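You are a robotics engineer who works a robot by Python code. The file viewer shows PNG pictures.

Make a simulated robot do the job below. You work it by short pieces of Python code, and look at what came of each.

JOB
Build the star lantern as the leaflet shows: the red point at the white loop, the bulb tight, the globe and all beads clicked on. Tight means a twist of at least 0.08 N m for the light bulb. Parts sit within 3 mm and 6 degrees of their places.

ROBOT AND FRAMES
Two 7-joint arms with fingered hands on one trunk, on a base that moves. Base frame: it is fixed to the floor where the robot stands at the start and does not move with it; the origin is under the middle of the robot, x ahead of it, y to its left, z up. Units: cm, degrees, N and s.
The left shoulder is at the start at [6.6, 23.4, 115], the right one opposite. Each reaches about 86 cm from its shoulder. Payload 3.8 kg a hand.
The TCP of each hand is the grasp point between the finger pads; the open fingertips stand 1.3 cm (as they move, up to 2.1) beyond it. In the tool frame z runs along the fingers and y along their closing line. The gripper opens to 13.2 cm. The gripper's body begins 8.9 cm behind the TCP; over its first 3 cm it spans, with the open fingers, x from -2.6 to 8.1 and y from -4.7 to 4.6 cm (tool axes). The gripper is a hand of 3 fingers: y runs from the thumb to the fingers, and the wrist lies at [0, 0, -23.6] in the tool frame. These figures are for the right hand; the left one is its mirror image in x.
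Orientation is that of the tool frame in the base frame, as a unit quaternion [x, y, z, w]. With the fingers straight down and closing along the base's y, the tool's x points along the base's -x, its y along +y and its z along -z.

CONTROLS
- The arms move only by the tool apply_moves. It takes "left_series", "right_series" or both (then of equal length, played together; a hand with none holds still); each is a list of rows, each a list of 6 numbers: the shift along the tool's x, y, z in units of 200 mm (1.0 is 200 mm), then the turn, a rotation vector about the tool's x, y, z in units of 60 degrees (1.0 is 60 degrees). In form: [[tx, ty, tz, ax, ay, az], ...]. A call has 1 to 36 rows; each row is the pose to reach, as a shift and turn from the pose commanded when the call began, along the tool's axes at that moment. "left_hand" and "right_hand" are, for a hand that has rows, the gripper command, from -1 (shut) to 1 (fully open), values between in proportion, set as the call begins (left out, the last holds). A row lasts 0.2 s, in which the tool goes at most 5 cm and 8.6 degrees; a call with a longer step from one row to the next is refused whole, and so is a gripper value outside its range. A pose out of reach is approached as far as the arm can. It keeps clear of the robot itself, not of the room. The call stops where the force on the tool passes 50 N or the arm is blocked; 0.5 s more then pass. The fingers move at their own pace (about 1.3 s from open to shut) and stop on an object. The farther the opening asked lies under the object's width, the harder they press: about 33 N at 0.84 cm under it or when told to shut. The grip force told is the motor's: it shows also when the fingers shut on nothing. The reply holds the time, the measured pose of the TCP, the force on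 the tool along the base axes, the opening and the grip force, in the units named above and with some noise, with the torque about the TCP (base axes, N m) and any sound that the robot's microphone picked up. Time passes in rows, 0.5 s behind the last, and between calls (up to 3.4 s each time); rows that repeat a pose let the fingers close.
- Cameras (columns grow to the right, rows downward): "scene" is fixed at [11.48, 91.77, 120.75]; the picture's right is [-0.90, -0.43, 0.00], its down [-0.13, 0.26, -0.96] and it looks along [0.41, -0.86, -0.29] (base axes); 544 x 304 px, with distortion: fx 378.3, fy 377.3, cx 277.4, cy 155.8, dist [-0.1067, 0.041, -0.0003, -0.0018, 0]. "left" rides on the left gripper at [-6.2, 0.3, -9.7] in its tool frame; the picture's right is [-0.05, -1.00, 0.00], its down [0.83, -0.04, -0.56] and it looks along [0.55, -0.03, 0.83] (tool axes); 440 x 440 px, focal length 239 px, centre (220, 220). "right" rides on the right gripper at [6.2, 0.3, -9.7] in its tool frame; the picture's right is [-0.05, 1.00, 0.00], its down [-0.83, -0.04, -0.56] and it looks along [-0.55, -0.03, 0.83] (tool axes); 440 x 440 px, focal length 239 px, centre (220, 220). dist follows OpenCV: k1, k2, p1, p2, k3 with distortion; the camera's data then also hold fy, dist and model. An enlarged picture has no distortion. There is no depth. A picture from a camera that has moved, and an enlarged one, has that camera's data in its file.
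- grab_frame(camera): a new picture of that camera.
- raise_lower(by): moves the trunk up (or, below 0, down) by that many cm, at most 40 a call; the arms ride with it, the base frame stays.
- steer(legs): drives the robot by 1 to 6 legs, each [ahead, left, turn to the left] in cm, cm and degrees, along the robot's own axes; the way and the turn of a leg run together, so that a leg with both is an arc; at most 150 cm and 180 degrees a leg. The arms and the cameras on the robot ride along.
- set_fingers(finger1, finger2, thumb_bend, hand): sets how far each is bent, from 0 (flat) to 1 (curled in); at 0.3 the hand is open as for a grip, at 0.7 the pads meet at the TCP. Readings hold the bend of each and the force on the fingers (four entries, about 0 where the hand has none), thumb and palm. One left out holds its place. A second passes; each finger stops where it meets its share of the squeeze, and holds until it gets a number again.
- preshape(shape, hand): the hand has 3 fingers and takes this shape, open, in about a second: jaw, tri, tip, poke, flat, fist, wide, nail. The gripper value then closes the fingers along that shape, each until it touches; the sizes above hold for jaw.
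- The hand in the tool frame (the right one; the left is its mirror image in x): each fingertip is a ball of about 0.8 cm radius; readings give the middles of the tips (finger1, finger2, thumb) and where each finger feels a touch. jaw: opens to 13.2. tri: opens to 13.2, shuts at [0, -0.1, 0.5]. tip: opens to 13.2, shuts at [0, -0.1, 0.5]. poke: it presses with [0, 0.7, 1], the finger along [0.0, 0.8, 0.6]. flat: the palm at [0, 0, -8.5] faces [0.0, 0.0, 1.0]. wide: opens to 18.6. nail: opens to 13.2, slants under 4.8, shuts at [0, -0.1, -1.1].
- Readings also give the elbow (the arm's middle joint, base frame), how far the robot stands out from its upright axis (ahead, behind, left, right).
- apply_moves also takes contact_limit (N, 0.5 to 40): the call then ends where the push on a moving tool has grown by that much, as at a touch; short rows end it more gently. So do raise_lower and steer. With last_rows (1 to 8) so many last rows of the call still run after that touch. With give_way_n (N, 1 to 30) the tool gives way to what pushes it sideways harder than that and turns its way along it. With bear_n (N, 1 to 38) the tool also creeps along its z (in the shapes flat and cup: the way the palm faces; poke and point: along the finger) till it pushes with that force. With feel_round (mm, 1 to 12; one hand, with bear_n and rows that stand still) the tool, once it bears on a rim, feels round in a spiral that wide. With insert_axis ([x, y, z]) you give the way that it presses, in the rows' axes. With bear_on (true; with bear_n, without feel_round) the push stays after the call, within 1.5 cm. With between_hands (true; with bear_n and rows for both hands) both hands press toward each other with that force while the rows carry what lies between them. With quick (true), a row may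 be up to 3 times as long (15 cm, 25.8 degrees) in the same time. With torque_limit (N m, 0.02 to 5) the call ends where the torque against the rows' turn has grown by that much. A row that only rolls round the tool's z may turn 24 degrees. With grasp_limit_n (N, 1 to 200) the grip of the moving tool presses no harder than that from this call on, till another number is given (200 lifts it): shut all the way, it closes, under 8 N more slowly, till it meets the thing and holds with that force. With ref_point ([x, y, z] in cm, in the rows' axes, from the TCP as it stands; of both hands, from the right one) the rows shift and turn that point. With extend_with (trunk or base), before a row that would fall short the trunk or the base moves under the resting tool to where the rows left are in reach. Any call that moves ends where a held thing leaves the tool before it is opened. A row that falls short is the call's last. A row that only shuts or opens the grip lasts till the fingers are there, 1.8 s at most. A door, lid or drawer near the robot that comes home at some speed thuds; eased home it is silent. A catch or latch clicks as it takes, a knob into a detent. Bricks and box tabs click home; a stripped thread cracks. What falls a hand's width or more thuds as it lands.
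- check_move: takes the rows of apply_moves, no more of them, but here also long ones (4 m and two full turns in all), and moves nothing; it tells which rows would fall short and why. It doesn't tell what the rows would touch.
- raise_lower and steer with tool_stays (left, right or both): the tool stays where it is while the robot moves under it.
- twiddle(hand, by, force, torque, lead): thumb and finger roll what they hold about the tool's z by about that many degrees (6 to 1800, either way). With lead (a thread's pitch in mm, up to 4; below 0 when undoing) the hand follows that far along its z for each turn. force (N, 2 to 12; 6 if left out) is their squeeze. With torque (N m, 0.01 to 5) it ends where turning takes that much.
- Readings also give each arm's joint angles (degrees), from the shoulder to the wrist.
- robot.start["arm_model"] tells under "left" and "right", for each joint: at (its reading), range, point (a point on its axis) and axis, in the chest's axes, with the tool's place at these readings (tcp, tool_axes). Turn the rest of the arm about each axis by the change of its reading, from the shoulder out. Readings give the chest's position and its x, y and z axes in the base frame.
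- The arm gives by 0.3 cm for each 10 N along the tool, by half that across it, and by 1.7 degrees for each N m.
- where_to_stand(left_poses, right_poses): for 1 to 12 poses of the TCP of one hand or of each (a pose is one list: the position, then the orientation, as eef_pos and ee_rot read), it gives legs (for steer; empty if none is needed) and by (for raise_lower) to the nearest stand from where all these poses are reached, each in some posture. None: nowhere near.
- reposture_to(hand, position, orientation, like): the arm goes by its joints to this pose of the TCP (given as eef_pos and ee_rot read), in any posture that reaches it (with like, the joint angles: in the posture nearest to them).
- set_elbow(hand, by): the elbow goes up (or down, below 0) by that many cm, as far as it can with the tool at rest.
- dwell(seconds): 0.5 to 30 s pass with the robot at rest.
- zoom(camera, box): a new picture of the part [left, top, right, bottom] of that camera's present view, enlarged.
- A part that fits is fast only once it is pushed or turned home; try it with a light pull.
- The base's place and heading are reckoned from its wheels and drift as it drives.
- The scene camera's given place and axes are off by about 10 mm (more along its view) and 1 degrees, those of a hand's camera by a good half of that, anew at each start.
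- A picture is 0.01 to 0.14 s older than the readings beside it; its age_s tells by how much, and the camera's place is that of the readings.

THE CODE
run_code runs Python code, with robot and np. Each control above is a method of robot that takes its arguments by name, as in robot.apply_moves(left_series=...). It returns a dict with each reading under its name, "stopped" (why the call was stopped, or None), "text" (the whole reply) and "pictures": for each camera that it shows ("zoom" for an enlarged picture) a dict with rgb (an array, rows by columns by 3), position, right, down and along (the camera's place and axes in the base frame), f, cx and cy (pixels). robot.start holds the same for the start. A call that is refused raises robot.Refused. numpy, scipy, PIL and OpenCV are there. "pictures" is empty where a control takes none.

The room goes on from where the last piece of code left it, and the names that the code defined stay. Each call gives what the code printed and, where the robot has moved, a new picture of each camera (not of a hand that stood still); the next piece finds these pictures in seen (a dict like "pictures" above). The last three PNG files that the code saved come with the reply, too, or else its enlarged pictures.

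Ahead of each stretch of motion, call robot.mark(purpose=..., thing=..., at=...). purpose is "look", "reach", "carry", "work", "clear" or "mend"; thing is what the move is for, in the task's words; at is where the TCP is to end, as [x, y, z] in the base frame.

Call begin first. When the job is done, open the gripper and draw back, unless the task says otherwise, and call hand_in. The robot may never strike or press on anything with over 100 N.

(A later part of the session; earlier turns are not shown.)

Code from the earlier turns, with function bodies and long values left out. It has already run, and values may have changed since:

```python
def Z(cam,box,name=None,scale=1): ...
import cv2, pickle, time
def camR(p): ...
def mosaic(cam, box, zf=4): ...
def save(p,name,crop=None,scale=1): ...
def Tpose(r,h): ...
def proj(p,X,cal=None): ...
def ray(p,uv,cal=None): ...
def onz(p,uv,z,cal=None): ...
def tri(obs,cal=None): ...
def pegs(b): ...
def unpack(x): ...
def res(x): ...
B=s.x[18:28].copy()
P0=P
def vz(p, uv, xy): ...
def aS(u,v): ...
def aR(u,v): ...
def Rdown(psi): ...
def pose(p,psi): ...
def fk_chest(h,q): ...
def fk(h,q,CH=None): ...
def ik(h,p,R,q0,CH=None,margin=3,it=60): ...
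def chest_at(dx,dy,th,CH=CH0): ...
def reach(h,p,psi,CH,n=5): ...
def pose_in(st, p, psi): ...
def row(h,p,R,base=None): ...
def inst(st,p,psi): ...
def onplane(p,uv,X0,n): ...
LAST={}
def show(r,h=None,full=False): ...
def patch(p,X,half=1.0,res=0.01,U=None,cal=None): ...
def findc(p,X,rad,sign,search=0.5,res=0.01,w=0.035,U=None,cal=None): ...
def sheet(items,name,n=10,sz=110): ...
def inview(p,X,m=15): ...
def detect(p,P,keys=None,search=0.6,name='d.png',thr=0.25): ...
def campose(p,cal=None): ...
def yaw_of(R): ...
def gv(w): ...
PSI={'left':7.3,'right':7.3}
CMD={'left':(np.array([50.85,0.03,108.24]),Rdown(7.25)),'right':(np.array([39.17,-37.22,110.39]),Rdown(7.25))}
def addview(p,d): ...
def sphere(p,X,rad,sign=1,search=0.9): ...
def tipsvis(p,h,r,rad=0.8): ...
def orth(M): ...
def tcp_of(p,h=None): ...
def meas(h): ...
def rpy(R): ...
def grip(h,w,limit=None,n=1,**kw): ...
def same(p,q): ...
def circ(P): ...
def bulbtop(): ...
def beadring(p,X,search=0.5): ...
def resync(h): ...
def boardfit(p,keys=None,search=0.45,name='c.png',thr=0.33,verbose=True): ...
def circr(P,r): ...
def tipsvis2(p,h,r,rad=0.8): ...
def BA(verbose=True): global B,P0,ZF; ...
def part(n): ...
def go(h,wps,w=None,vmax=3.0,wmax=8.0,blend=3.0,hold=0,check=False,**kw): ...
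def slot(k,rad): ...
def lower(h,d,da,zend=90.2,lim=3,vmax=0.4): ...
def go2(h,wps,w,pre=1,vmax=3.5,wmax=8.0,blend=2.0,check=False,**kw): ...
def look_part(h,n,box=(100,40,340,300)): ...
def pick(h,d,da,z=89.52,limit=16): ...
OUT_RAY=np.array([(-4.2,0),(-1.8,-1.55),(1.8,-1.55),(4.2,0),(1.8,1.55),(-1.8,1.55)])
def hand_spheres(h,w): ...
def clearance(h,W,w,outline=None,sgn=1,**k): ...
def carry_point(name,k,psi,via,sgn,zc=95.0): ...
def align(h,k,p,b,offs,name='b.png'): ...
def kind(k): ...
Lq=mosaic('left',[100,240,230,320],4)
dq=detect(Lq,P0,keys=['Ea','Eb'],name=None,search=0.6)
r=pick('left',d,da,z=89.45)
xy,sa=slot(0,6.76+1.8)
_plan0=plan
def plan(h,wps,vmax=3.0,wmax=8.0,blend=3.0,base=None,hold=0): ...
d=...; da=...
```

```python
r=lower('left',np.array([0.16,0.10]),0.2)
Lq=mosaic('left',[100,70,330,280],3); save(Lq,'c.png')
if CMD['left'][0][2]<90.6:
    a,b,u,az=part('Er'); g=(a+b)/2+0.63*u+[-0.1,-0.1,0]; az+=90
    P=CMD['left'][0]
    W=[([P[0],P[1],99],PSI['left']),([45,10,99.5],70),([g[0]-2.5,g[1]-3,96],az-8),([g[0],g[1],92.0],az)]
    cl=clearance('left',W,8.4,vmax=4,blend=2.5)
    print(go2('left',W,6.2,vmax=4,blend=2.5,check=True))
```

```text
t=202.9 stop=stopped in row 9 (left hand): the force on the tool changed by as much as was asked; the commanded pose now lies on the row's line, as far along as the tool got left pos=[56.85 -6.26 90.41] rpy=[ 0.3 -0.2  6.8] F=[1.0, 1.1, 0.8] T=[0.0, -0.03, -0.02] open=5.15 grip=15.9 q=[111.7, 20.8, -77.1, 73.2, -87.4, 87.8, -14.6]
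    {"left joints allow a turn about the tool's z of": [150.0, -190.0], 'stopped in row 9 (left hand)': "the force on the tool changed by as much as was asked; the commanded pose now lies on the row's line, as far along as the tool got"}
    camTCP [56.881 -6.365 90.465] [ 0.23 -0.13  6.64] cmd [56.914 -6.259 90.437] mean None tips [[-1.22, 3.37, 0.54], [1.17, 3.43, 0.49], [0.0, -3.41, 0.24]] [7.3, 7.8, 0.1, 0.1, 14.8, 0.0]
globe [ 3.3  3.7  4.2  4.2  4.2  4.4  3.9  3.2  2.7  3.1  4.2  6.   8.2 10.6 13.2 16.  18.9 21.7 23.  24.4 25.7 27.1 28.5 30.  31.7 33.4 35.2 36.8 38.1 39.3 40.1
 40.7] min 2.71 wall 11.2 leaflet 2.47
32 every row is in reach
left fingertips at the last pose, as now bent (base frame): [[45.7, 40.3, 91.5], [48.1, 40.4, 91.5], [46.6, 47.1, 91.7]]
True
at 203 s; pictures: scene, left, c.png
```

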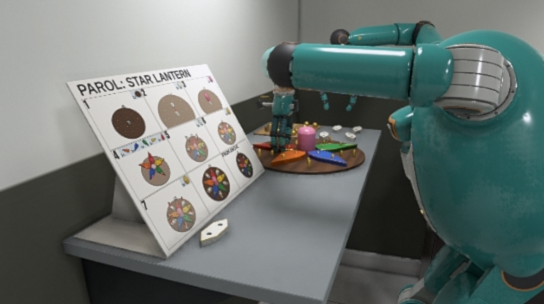

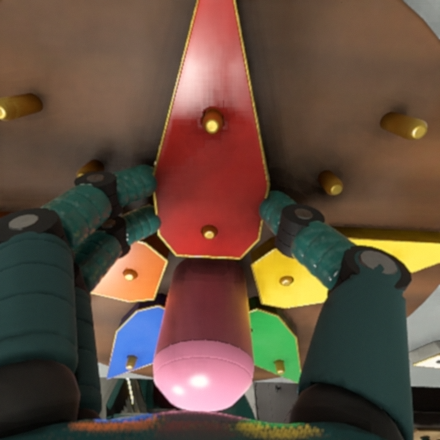

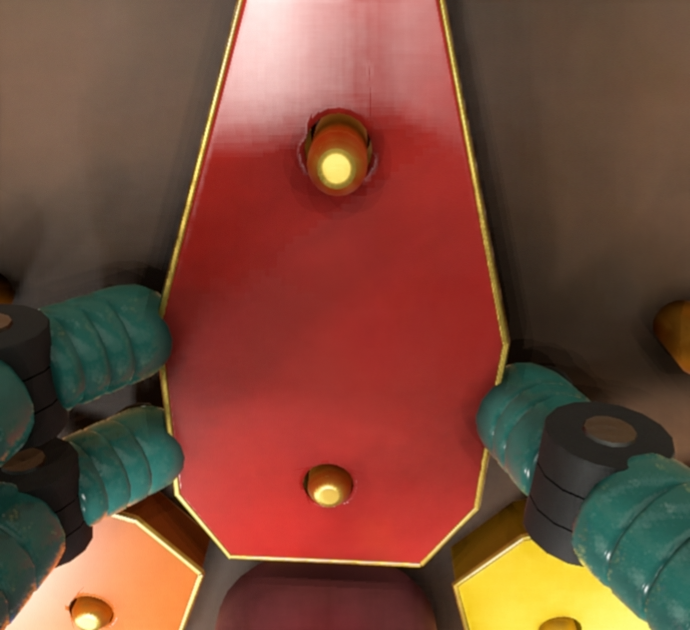

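```python
robot.mark(purpose='reach',thing='the white ray by the leaflet',at=[float(g[0]),float(g[1]),89.5])
r=go2('left',W,6.2,vmax=4,blend=2.5)
p=mosaic('left',[60,100,380,300],3); save(p,'a.png')
dq=detect(p,P0,keys=['Ea','Eb'],name='b.png',search=0.6); H=onz(p,[dq['Ea'],dq['Eb']],ZF); P,R=tcp_of(p)
print(H,np.linalg.norm(H[1]-H[0]),'in tool',(H-P)@R)
Sb=mosaic('scene',[180,190,270,260],6); save(Sb,'c.png',scale=1.8)
```

```text
t=210.3 stop=None left pos=[46.76 43.61 92.11] rpy=[   0.     0.  -176.9] F=[0.5, -0.8, 0.5] T=[-0.03, 0.02, -0.04] open=6.11 grip=0.0 q=[94.8, 97.4, -79.5, 104.5, -78.9, 79.2, 114.0]
    {"left joints allow a turn about the tool's z of": [280.0, -50.0]}
    camTCP [46.673 43.56  92.132] [   0.04    0.11 -176.81] cmd [46.729 43.72  92.   ] tips [[-1.19, 3.83, 0.46], [1.3, 3.9, 0.5], [-0.01, -4.01, 0.42]]
[[46.691 41.17  89.26 ]
 [46.47  44.782 89.26 ]] 3.619274060978232 in tool [[-0.121  2.386  2.873]
 [-0.14  -1.233  2.871]]
at 210 s; pictures: scene, left, a.png, b.png, c.png
```

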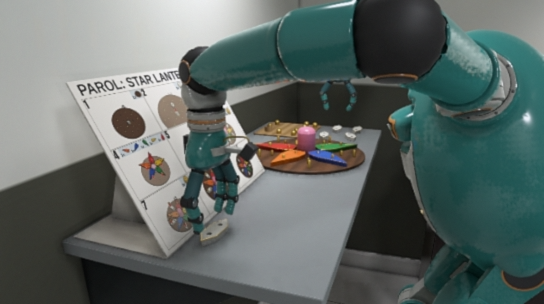

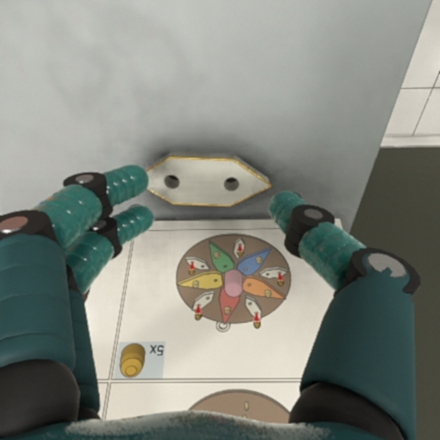

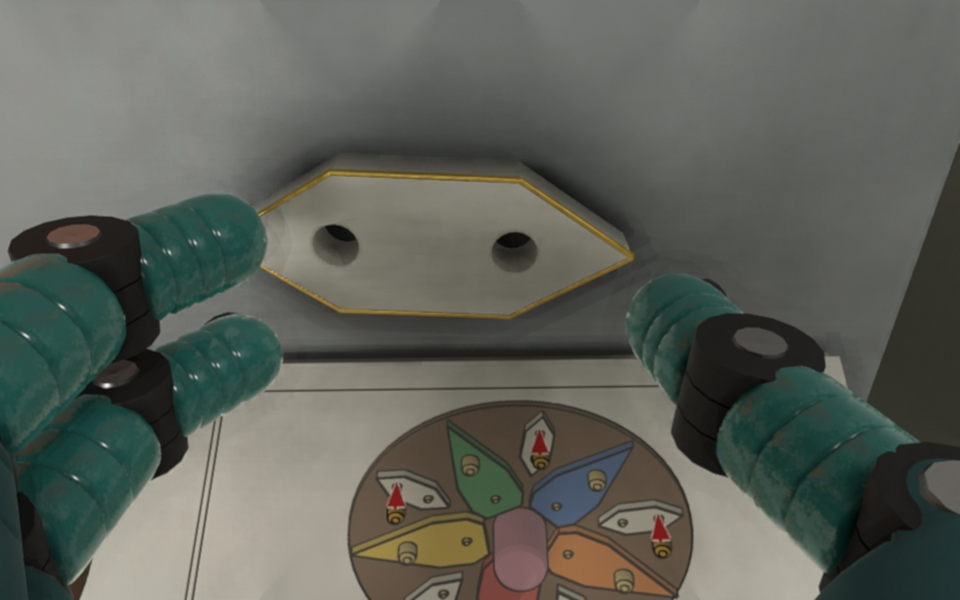

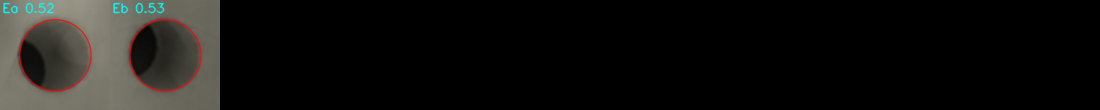

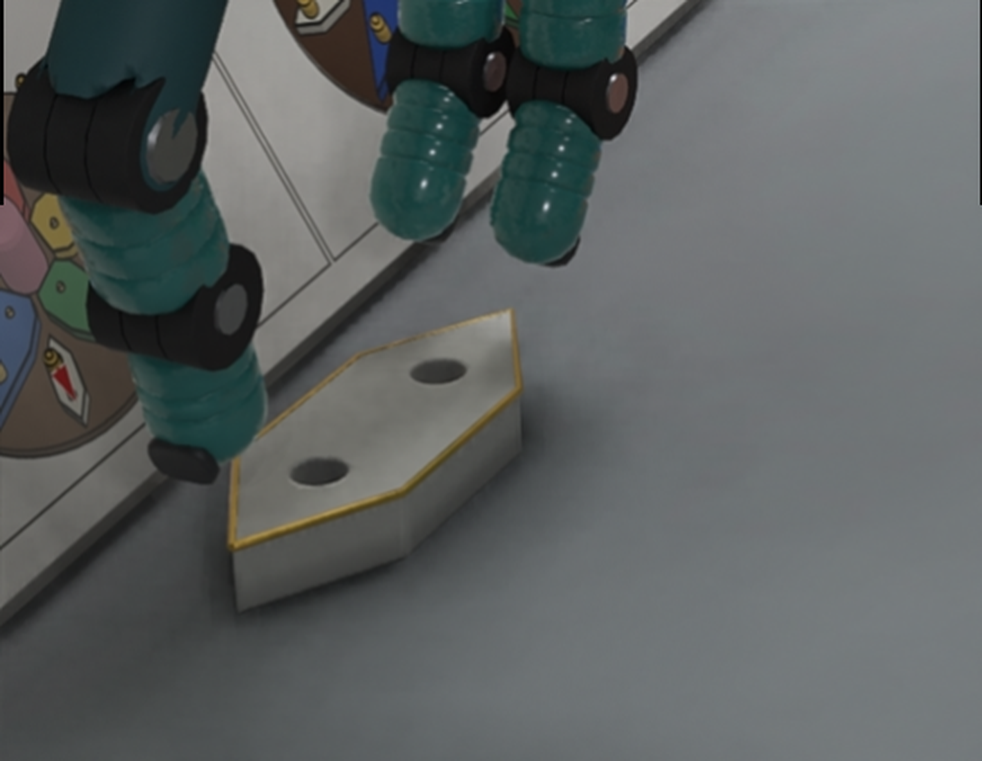

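```python
def tipsvis3(p,h,r,rad=0.76):
    P,R=tcp_of(p); it=[]
    for t in r[h+'_fingertips']:
        X=P+R@np.array(t); C,_=campose(p); d=(X-C)/np.linalg.norm(X-C); u=np.cross(d,R[:,2]); u/=np.linalg.norm(u); v=np.cross(d,u)
        im,g_=patch(p,X,1.5,0.01,np.c_[u,v]); cv2.circle(im,(150,150),int(rad*100),(255,0,0),1,cv2.LINE_AA); it.append((str(t),im))
        print('u,v in tool',R.T@u,R.T@v)
    return it
sheet(tipsvis3(p,'left',LAST),'a.png',3,400)
```

```text
u,v in tool [ 0.614 -0.79   0.   ] [ 0.672  0.522 -0.525]
u,v in tool [ 0.473 -0.881  0.   ] [ 0.684  0.367 -0.63 ]
u,v in tool [-0.503 -0.865 -0.   ] [ 0.711 -0.413 -0.569]
at 210 s; pictures: a.png
```

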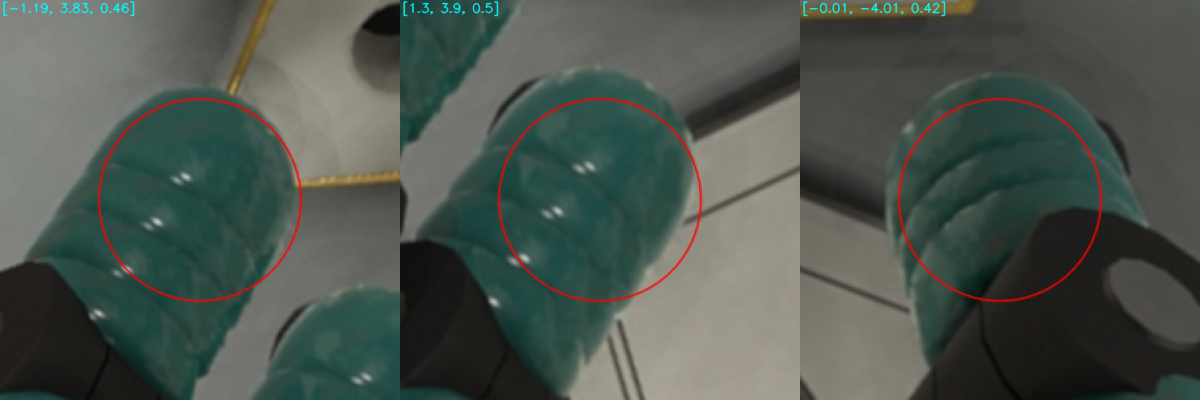

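```python
P,R=CMD['left']; t=P+R@np.array([-0.07,-0.03,0])
r=go('left',[([t[0],t[1],91.5],PSI['left']+0.3),([t[0],t[1],89.45],PSI['left']+0.3)],w=8.3,vmax=0.4,blend=0.3,contact_limit=3)
p=mosaic('left',[60,130,380,290],3); save(p,'a.png')
dq=detect(p,P0,keys=['Ea','Eb'],name='b.png',search=0.6); H=onz(p,[dq['Ea'],dq['Eb']],ZF); P,R=tcp_of(p)
print(H,np.linalg.norm(H[1]-H[0]),'in tool',(H-P)@R)
Sb=mosaic('scene',[180,200,270,260],6); save(Sb,'c.png',scale=1.8)
```

```text
t=212.0 stop=None left pos=[46.74 43.76 89.52] rpy=[  -0.1    0.2 -176.3] F=[-0.2, 0.0, 0.0] T=[0.03, -0.01, -0.01] open=8.06 grip=0.0 q=[92.1, 96.6, -80.5, 104.9, -80.7, 75.6, 115.1]
    {"left joints allow a turn about the tool's z of": [280.0, -50.0]}
    camTCP [46.695 43.625 89.77 ] [  -0.07    0.27 -176.39] cmd [46.658 43.746 89.45 ] mean None tips [[-1.16, 4.91, 0.54], [1.24, 4.96, 0.54], [-0.01, -5.07, 0.36]] [0.1, 0.1, 0.0, 0.0, 0.0, 0.0]
[[46.901 41.23  89.26 ]
 [46.68  44.902 89.26 ]] 3.679163776518974 in tool [[ 0.052  2.404  0.507]
 [ 0.063 -1.275  0.512]]
at 212 s; pictures: scene, left, a.png, b.png, c.png
```

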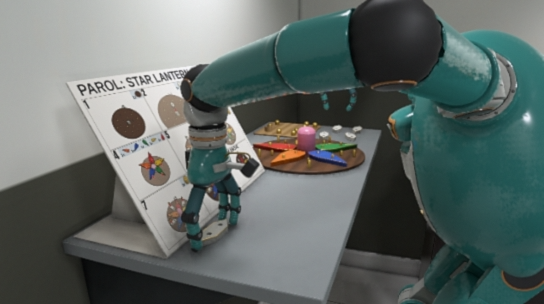

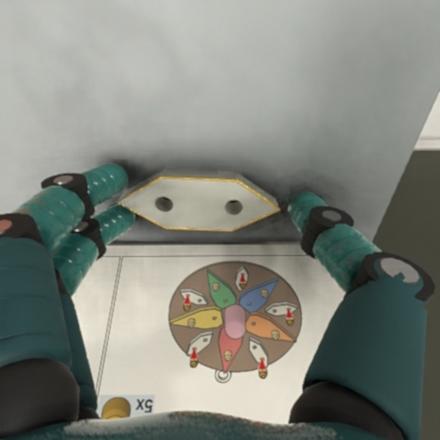

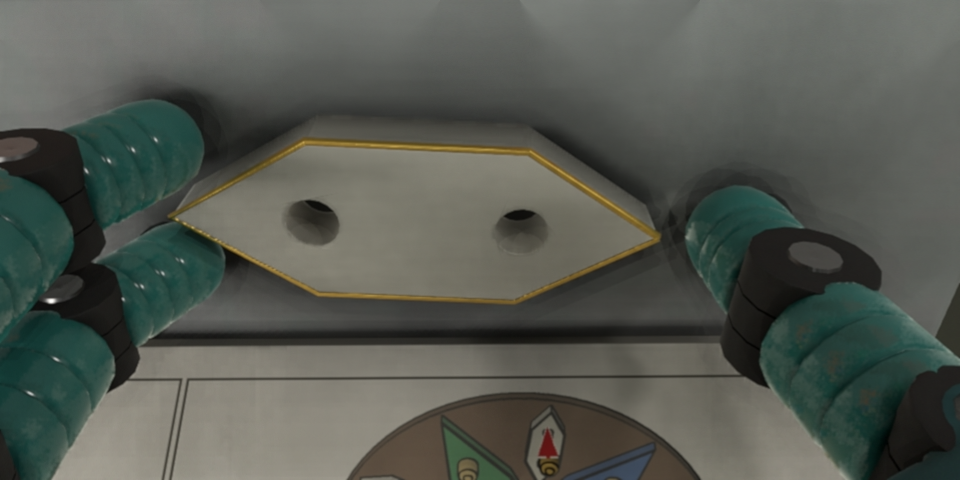

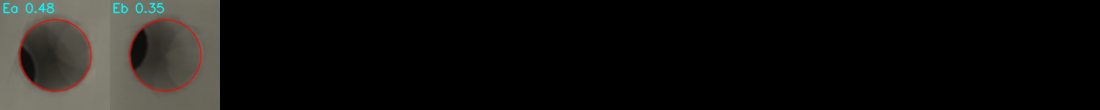

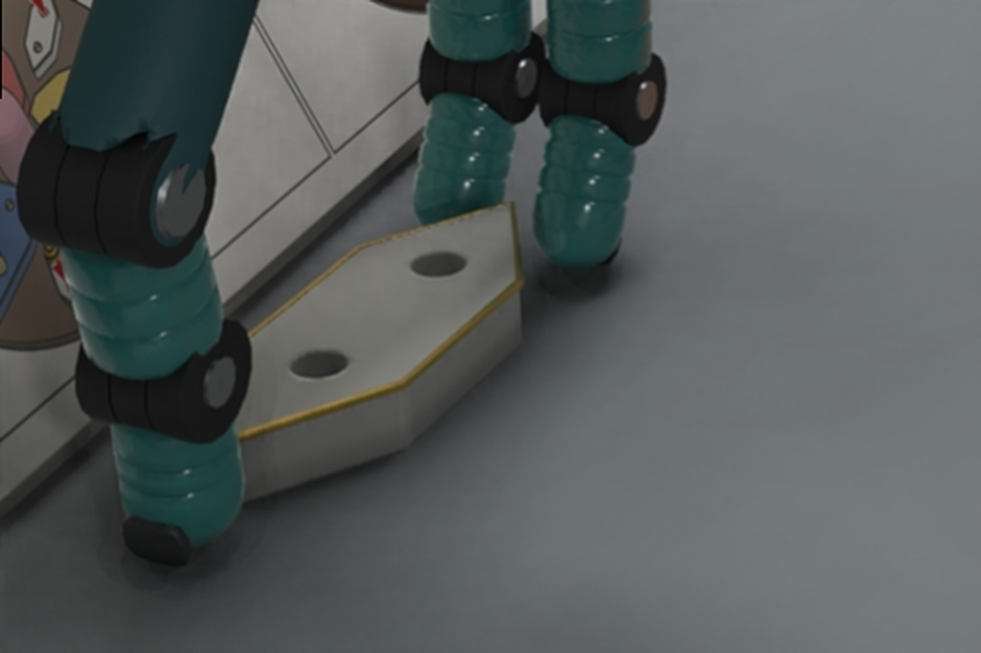

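```python
r=grip('left',0,limit=10,n=3); print(r.get('left_touch'))
p=mosaic('left',[60,130,380,290],3); save(p,'a.png')
dq=detect(p,P0,keys=['Ea','Eb'],name='b.png',search=0.6); H=onz(p,[dq['Ea'],dq['Eb']],ZF+0.19); P,R=tcp_of(p)
print(H,np.linalg.norm(H[1]-H[0]),'in tool',(H-P)@R)
```

```text
t=213.5 stop=None left pos=[46.73 43.77 89.55] rpy=[  -0.1    0.2 -176.3] F=[-0.1, -1.2, 0.3] T=[-0.02, 0.01, -0.01] open=6.43 grip=9.9 q=[92.1, 96.6, -80.5, 104.9, -80.6, 75.6, 115.0]
    {"left joints allow a turn about the tool's z of": [280.0, -50.0]}
    camTCP [46.685 43.63  89.81 ] [  -0.03    0.27 -176.38] tips [[-1.27, 4.05, 0.5], [1.25, 4.07, 0.52], [0.04, -4.14, 0.38]] [4.5, 4.7, 0.1, 0.0, 9.0, 0.1]
[[-0.68, 3.8, 0.51], [0.73, 3.8, 0.55], [0.1, -3.51, 0.39]]
[[46.774 41.171 89.45 ]
 [46.626 44.779 89.45 ]] 3.6114036504333447 in tool [[-0.069  2.46   0.358]
 [ 0.011 -1.15   0.36 ]]
at 214 s; pictures: scene, left, a.png, b.png
```

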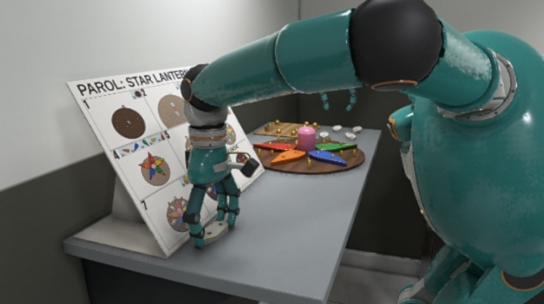

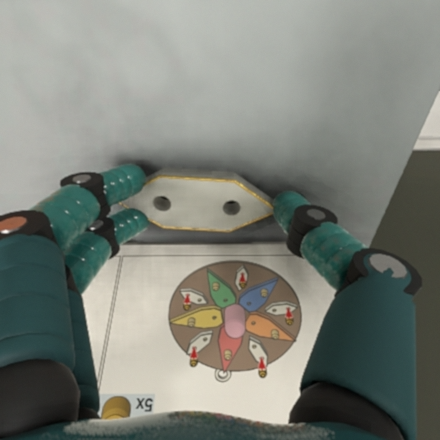

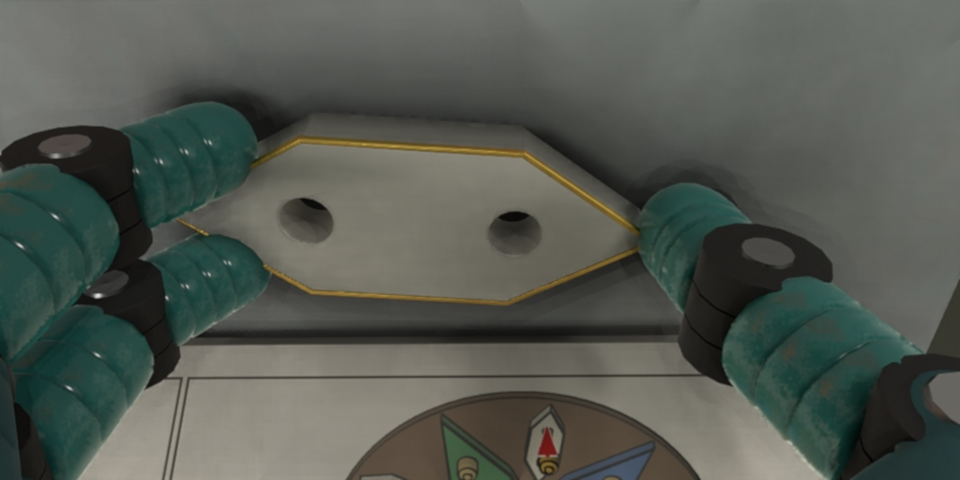

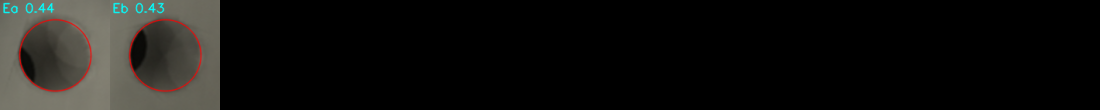

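```python
xy,sa=slot(5,11.37); P=CMD['left'][0]
W=[([P[0]-0.3,P[1],94],PSI['left']),([41.5,22,95.5],145),([38.6,-3,95],103),([xy[0],xy[1],93.3],sa-90+1.3)]
c=go('left',W,vmax=3.5,blend=3,check=True); cl=clearance('left',W,6.5,vmax=3.5,blend=3)
if 'every row' in c['text'] and min(cl)>0.6:
    robot.mark(purpose='carry',thing='a white ray',at=[float(xy[0]),float(xy[1]),90.45])
    r=go('left',W,vmax=3.5,blend=3)
    p=mosaic('left',[0,0,440,400],3); save(p,'a.png',scale=0.7)
    b,_=boardfit(p,thr=0.28); d,da=align('left',5,p,b,(-1.15,2.46))
```

```text
21 every row is in reach
left fingertips at the last pose, as now bent (base frame): [[34.5, -7.8, 92.8], [34.8, -10.2, 92.8], [42.8, -7.9, 92.9]]
globe [41.4 41.4 41.4 40.7 39.2 36.9 33.9 31.  28.2 25.6 23.1 20.8 18.6 16.7 15.  13.2  9.8  6.7  4.3  2.9  2.2  2. ] min 1.98 wall 21.9 leaflet 1.19
t=218.1 stop=None left pos=[38.57 -8.64 93.31] rpy=[ 0.   0.2 98.1] F=[-0.7, -0.3, 0.7] T=[0.0, -0.01, 0.0] open=6.38 grip=9.9 q=[119.0, 24.6, -77.2, 110.7, -81.8, 84.2, 111.9]
    {"left joints allow a turn about the tool's z of": [280.0, -60.0]}
    camTCP [38.465 -8.585 93.327] [ 0.19  0.17 97.92] cmd [38.748 -8.48  93.3  ] mean None tips [[-1.27, 4.05, 0.5], [1.25, 4.07, 0.52], [0.04, -4.14, 0.38]] [5.1, 5.3, 0.1, 0.0, 8.3, 0.1]
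board [-0.11  0.07 -0.    0.  ] n 2 ['4i', '4o'] rms 0.0
hole z 93.06 93.03 err inner [0.118 0.201] outer [0.119 0.152] -> shift [0.117 0.185] turn 0.77
at 218 s; pictures: scene, left, a.png, c.png, b.png
```

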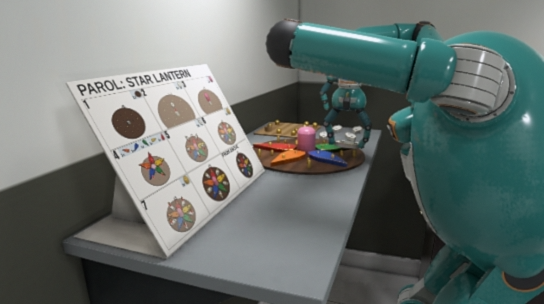

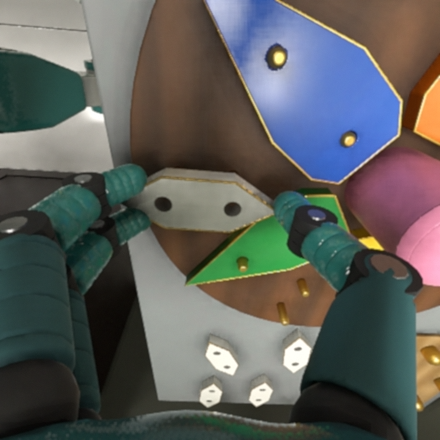

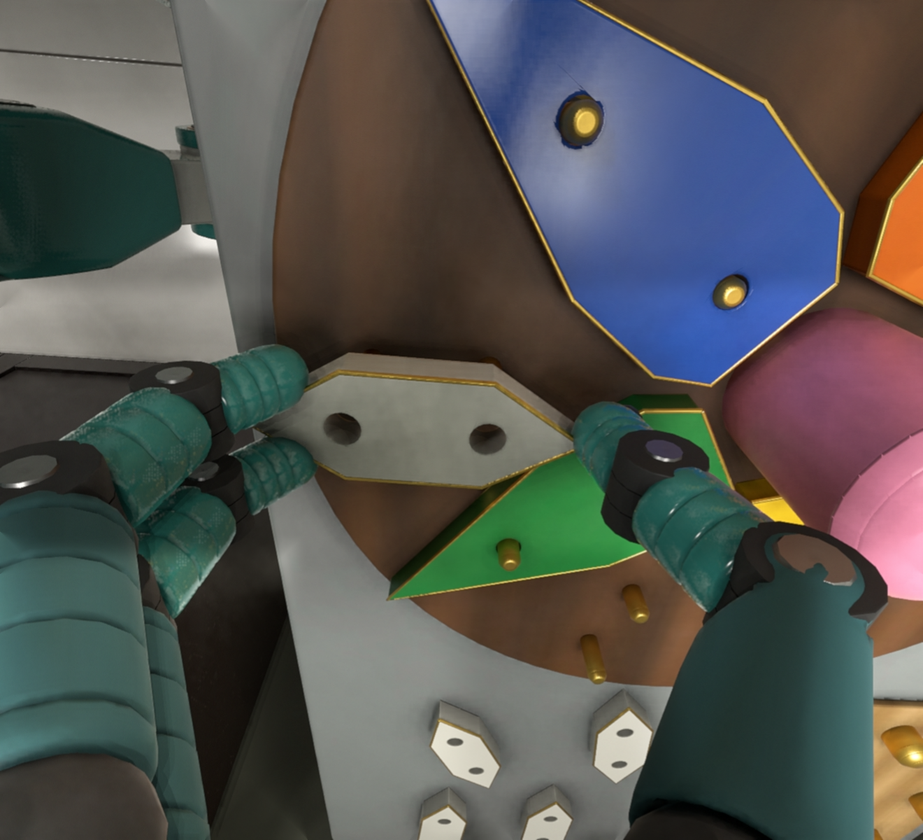

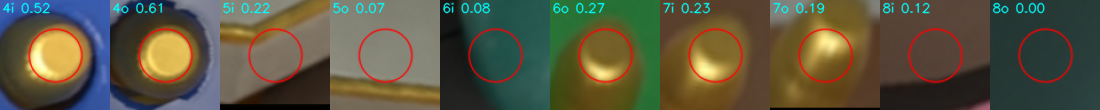

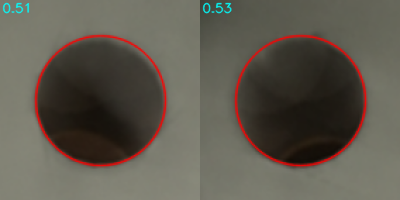

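```python
b,_=boardfit(p,keys=['4i','4o','6o','7i'],thr=0.2); d,da=align('left',5,p,b,(-1.15,2.46))
r=lower('left',d,da)
Lq=mosaic('left',[80,120,360,290],3); save(Lq,'a.png')
Sb=mosaic('scene',[280,120,370,175],6); save(Sb,'b.png',scale=2)
```

```text
board [-0.09   0.082  0.123 -0.032] n 4 ['4i', '4o', '6o', '7i'] rms 0.01
hole z 93.06 93.06 err inner [0.143 0.182] outer [0.15  0.122] -> shift [0.145 0.162] turn 0.95
t=220.6 stop=stopped in row 9 (left hand): the force on the tool changed by as much as was asked; the commanded pose now lies on the row's line, as far along as the tool got left pos=[38.66 -8.31 90.42] rpy=[ 0.3  0.2 99.3] F=[-2.2, 1.7, 0.8] T=[-0.01, 0.08, 0.2] open=6.03 grip=10.2 q=[116.5, 24.0, -79.9, 111.1, -85.1, 82.3, 113.3]
    {"left joints allow a turn about the tool's z of": [280.0, -60.0], 'stopped in row 9 (left hand)': "the force on the tool changed by as much as was asked; the commanded pose now lies on the row's line, as far along as the tool got"}
    camTCP [38.625 -8.273 90.528] [ 0.24  0.27 99.36] cmd [38.893 -8.319 90.478] mean None tips [[-1.23, 3.81, 0.5], [1.24, 3.88, 0.52], [0.02, -3.9, 0.35]] [5.2, 7.4, 0.1, 0.1, 7.7, 0.0]
at 221 s; pictures: scene, left, c.png, a.png, b.png
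```

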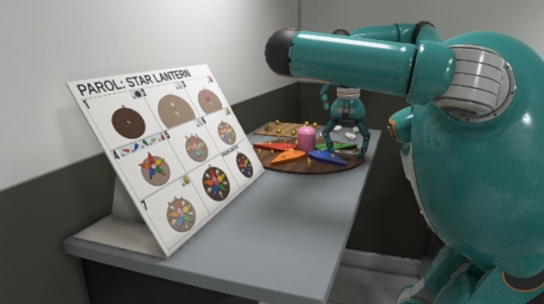

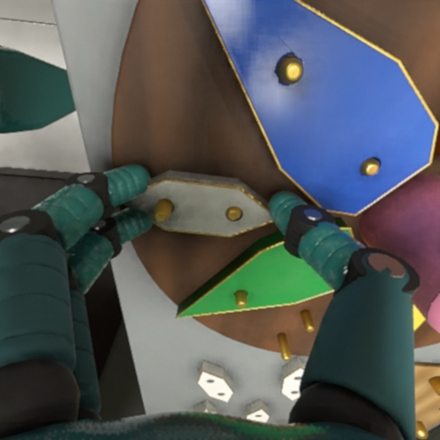

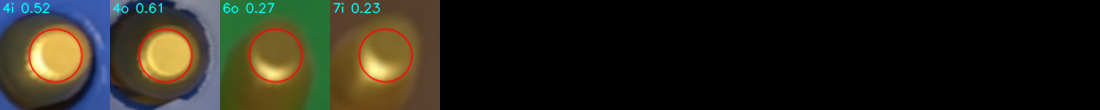

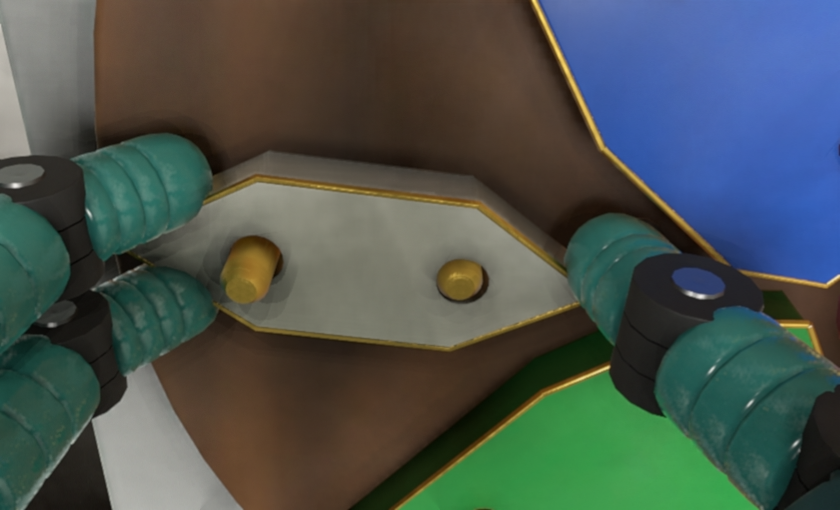

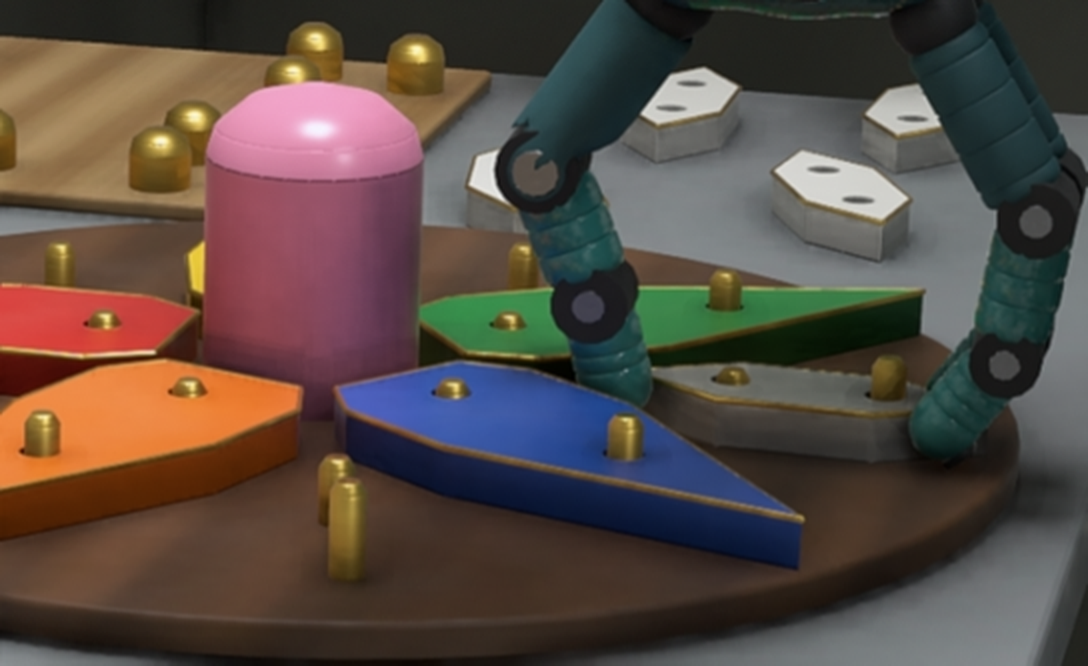

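```python
a,b,u,az=part('Cr'); g=(a+b)/2
P=CMD['left'][0]
WL=[([P[0]-0.1,P[1],99],PSI['left']),([42,30,112],99)]
WR=[([g[0],g[1]+0.05,91.8],az)]
rl,el,pl=plan('left',WL,4,8,3); rr_,er,pr=plan('right',WR,1.0,8,1); rl=[[0.]*6]*2+rl
rr_=[[0.]*6]*(len(rl)-len(rr_))+rr_
clearance('left',WL,7.1,vmax=4,blend=3)
c=robot.check_move(left_series=rl,right_series=rr_); print(c['text'])
if 'every row' in c['text']:
    robot.mark(purpose='clear',thing='a white ray',at=[42,30,112])
    r=robot.apply_moves(left_series=rl,right_series=rr_,left_hand=gv(7.1),right_hand=gv(4.3)); show(r,'left'); show(r,'right')
    CMD['left'],PSI['left'],CMD['right'],PSI['right']=el,pl,er,pr
    d,da=look_part('right','Cr',(120,80,330,300))
    Sb=mosaic('scene',[245,120,375,180],6); save(Sb,'c.png',scale=1.6)
```

```text
globe [ 1.5  1.5  1.7  2.2  3.1  3.8  4.6  6.2  8.9 12.1 15.5 19.1 22.7 26.3 29.5 32.  34.  35.5 36.4] min 1.47 wall 23.1 leaflet 14.86
every row is in reach
left fingertips at the last pose, as now bent (base frame): [[38.0, 30.6, 111.5], [38.3, 28.2, 111.5], [45.8, 30.6, 111.7]]
right fingertips at the last pose, as now bent (base frame): [[47.5, -42.9, 91.3], [47.2, -40.6, 91.3], [55.5, -40.7, 91.4]]
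t=225.7 stop=None left pos=[ 41.88  30.09 112.04] rpy=[-0.2  0.  98.9] F=[0.2, 0.7, 0.4] T=[0.0, 0.0, -0.04] open=6.99 grip=0.1 q=[110.6, 89.8, -53.7, 113.6, -62.1, 110.4, 58.7]
    {"left joints allow a turn about the tool's z of": [230.0, -110.0], "right joints allow a turn about the tool's z of": [140.0, -200.0]}
t=225.7 stop=None right pos=[ 51.35 -41.31  91.83] rpy=[ 0.1 -0.2 97.3] F=[0.0, 0.4, 0.6] T=[0.0, 0.02, -0.02] open=4.24 grip=0.0 q=[71.5, 108.1, -58.0, 115.6, -77.4, 76.6, 28.3]
    {"left joints allow a turn about the tool's z of": [230.0, -110.0], "right joints allow a turn about the tool's z of": [140.0, -200.0]}
holes [ 51.529 -43.008  51.078 -39.426] spacing 3.61 grip-TCP [-0.021  0.067] turn -0.1
at 226 s; pictures: scene, right, left, b.png, a.png, c.png
```

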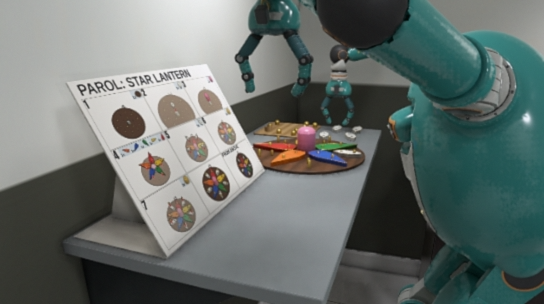

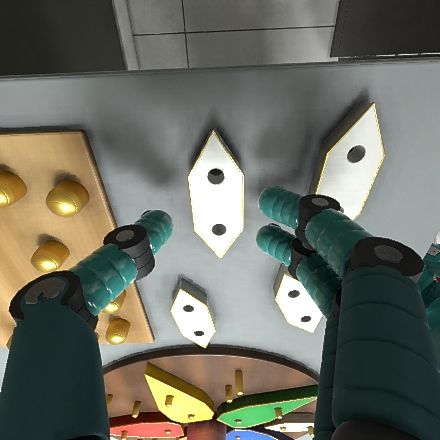

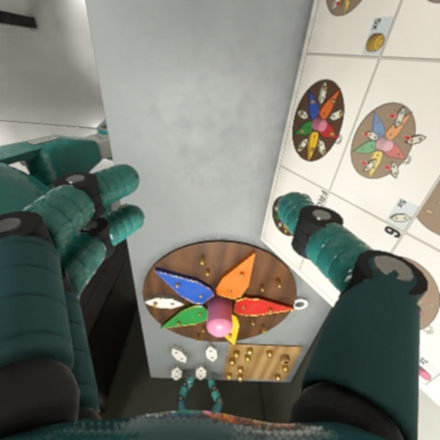

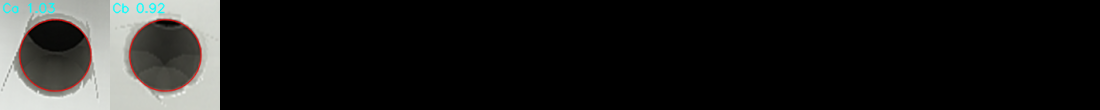

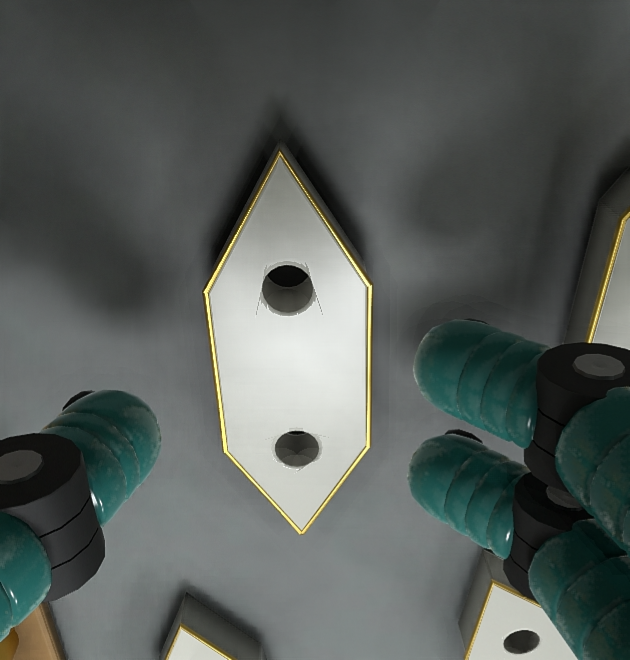

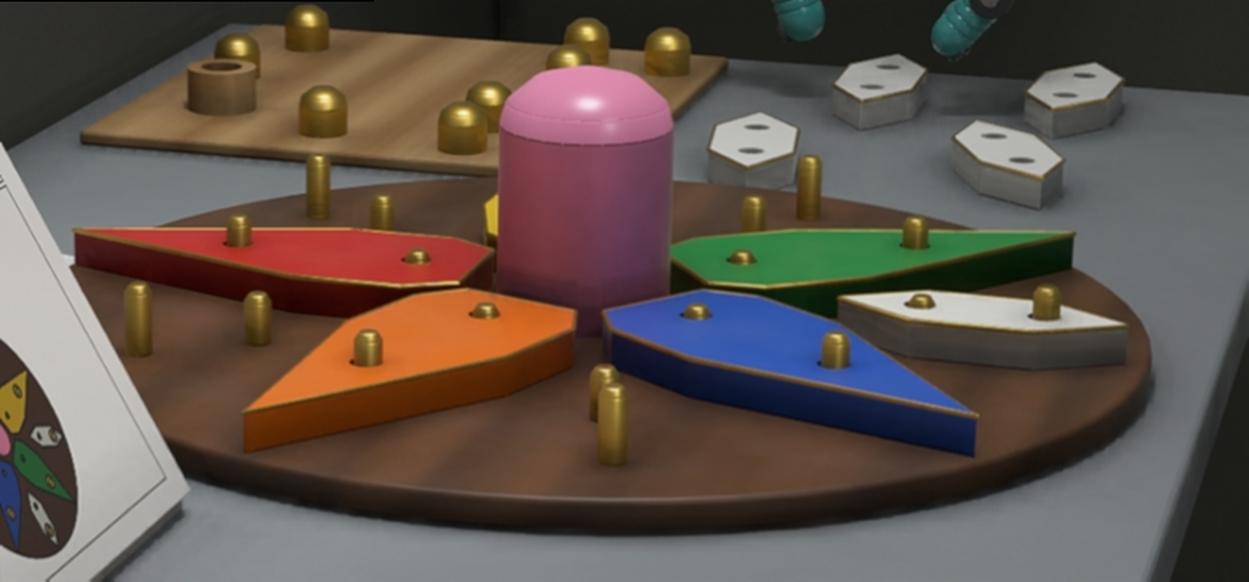

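```python
def carry_ray(k,psi,via,zc=94.5,h='right'):
    xy,sa=slot(k,12.025); P=CMD[h][0]
    W=[([P[0],P[1],zc],PSI[h])]+via+[([xy[0],xy[1],93.3],psi)]
    c=go(h,W,vmax=3.5,blend=3,check=True); cl=clearance(h,W,2.6,OUT_RAY,1,vmax=3.5,blend=3)
    if 'every row' not in c['text'] or min(cl)<0.8: return None,None
    robot.mark(purpose='carry',thing='a white ray',at=[float(xy[0]),float(xy[1]),90.45])
    r=go(h,W,vmax=3.5,blend=3)
    global PV
    p=PV=mosaic(h,[0,0,440,400],3); save(p,'a.png',scale=0.7)
    b,_=boardfit(p,thr=0.3); return align(h,k,p,b,(-1.8,1.8))
r=pick('right',d,0,z=89.45,limit=14)
xy,sa=slot(3,12.025)
if r and 2.2<r['right_opening']<3.0: d,da=carry_ray(3,sa,[([46.5,-17,99.5],106),([xy[0],xy[1]-1,99.5],sa-1)])
```

```text
t=227.3 stop=None right pos=[ 51.36 -41.07  89.45] rpy=[ 0.1 -0.2 97.3] F=[0.2, -0.2, 2.1] T=[0.0, 0.04, 0.03] open=4.24 grip=0.0 q=[69.4, 106.8, -59.3, 115.9, -79.6, 73.6, 29.1]
    {"right joints allow a turn about the tool's z of": [140.0, -200.0]}
    camTCP [ 51.202 -41.289  89.476] [-0.   -0.33 97.29] cmd [ 51.213 -41.27   89.45 ] mean None tips [[1.23, 2.97, 0.57], [-1.16, 3.02, 0.45], [-0.03, -3.11, 0.34]] [0.1, 1.3, 0.1, 0.1, 0.0, 0.0]
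t=228.4 stop=None right pos=[ 51.36 -41.07  89.47] rpy=[ 0.1 -0.2 97.3] F=[0.2, 0.4, 1.2] T=[-0.02, -0.02, 0.02] open=2.39 grip=14.7 q=[69.4, 106.8, -59.2, 115.9, -79.6, 73.7, 29.2]
    {"right joints allow a turn about the tool's z of": [140.0, -200.0]}
    camTCP [ 51.202 -41.287  89.501] [ 0.01 -0.29 97.28] tips [[1.16, 2.27, 0.55], [-1.17, 2.27, 0.61], [-0.03, -2.19, 0.54]] [2.7, 3.5, 0.0, 0.1, 7.0, 0.0]
[[1.21, 1.61, 0.62], [-1.05, 1.61, 0.64], [-0.05, -1.55, 0.64]]
22 every row is in reach
right fingertips at the last pose, as now bent (base frame): [[43.5, 1.8, 92.9], [42.5, 4.0, 92.9], [46.9, 4.7, 93.0]]
globe [27.3 27.3 27.3 26.8 25.6 23.5 20.6 17.6 14.5 11.5  8.7  6.1  4.   2.1  1.4  1.4  1.5  2.2  3.3  4.2  4.7  5.   5.1] min 1.4 wall 23.4 leaflet 9.17
t=233.2 stop=None right pos=[44.93  3.84 93.63] rpy=[ -0.3  -0.3 114.8] F=[-0.3, -0.1, 0.1] T=[0.03, 0.0, 0.01] open=2.49 grip=14.3 q=[108.3, 35.5, -69.1, 108.9, -86.6, 93.4, 79.4]
    {"right joints allow a turn about the tool's z of": [90.0, -250.0]}
    camTCP [44.962  3.86  93.444] [ -0.35  -0.3  114.66] cmd [45.011  3.773 93.3  ] mean None tips [[1.21, 2.21, 0.51], [-1.16, 2.08, 0.53], [-0.06, -1.97, 0.36]] [6.3, 7.1, 0.0, 0.0, 13.4, 0.0]
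board [-0.004  0.03  -0.028 -0.037] n 4 ['2i', '2o', '4i', '4o'] rms 0.007
hole z 93.17 93.34 err inner [ 0.068 -0.036] outer [ 0.005 -0.097] -> shift [ 0.037 -0.067] turn 1.3
at 233 s; pictures: scene, right, a.png, c.png, b.png
```

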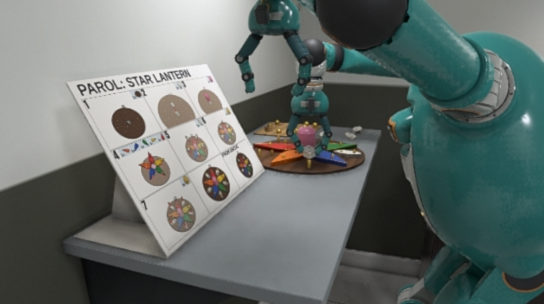

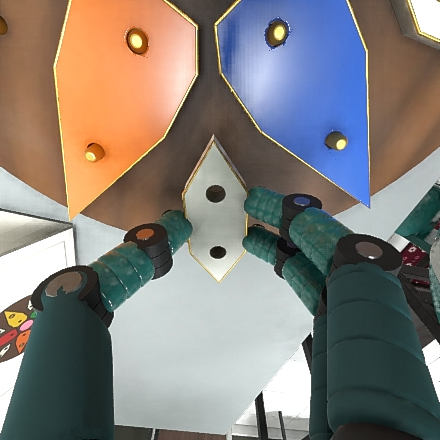

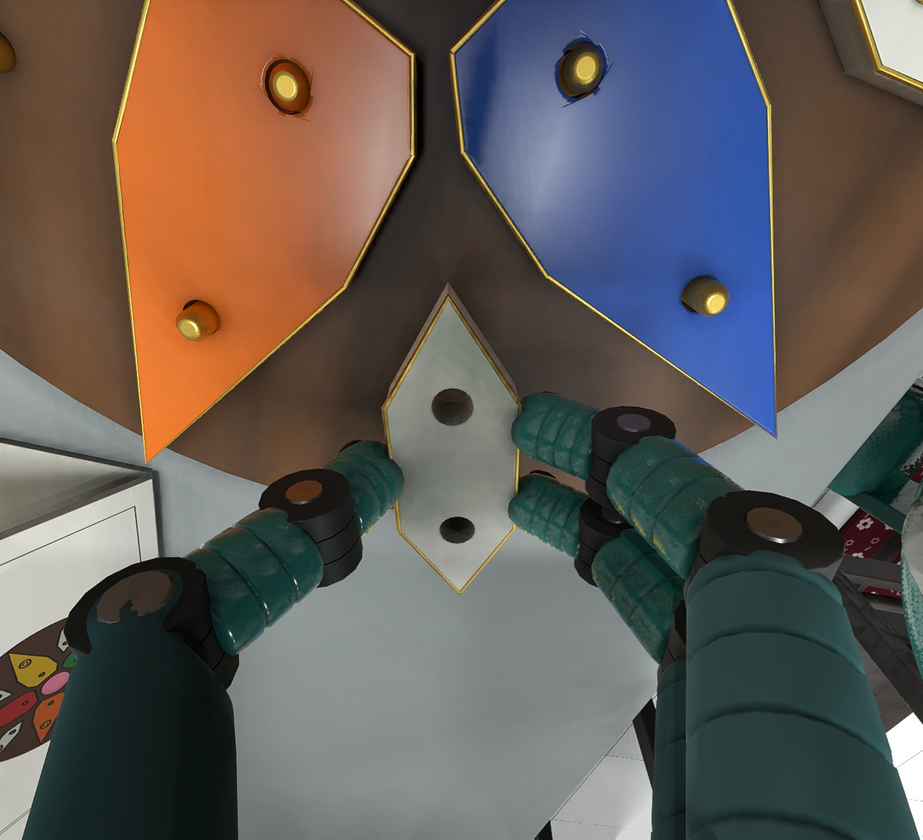

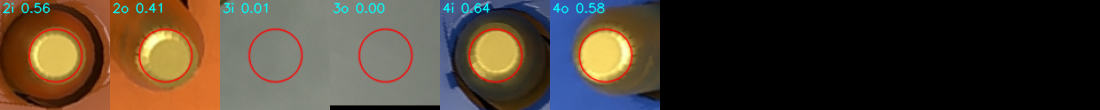

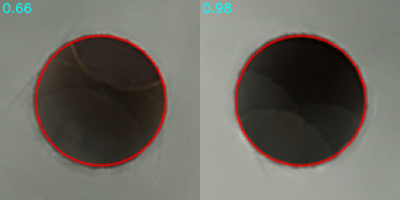

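```python
r=lower('right',np.array([0.02,-0.04]),da,zend=90.1)
Lq=mosaic('right',[120,100,320,300],3); save(Lq,'a.png')
Sb=mosaic('scene',[260,130,350,180],6); save(Sb,'b.png',scale=2)
```

```text
t=235.3 stop=None right pos=[45.04  3.83 90.54] rpy=[ -0.1  -0.3 116.1] F=[-0.2, -0.7, 2.4] T=[0.0, 0.04, 0.01] open=2.49 grip=14.3 q=[105.4, 34.7, -71.4, 109.0, -90.0, 91.3, 77.9]
    {"right joints allow a turn about the tool's z of": [90.0, -250.0]}
    camTCP [44.857  3.645 90.487] [  0.08  -0.34 116.11] cmd [45.031  3.733 90.1  ] mean None tips [[1.21, 2.21, 0.51], [-1.16, 2.08, 0.53], [-0.06, -1.97, 0.36]] [6.9, 9.0, 0.0, 0.0, 13.5, 0.1]
at 235 s; pictures: scene, right, a.png, b.png
```

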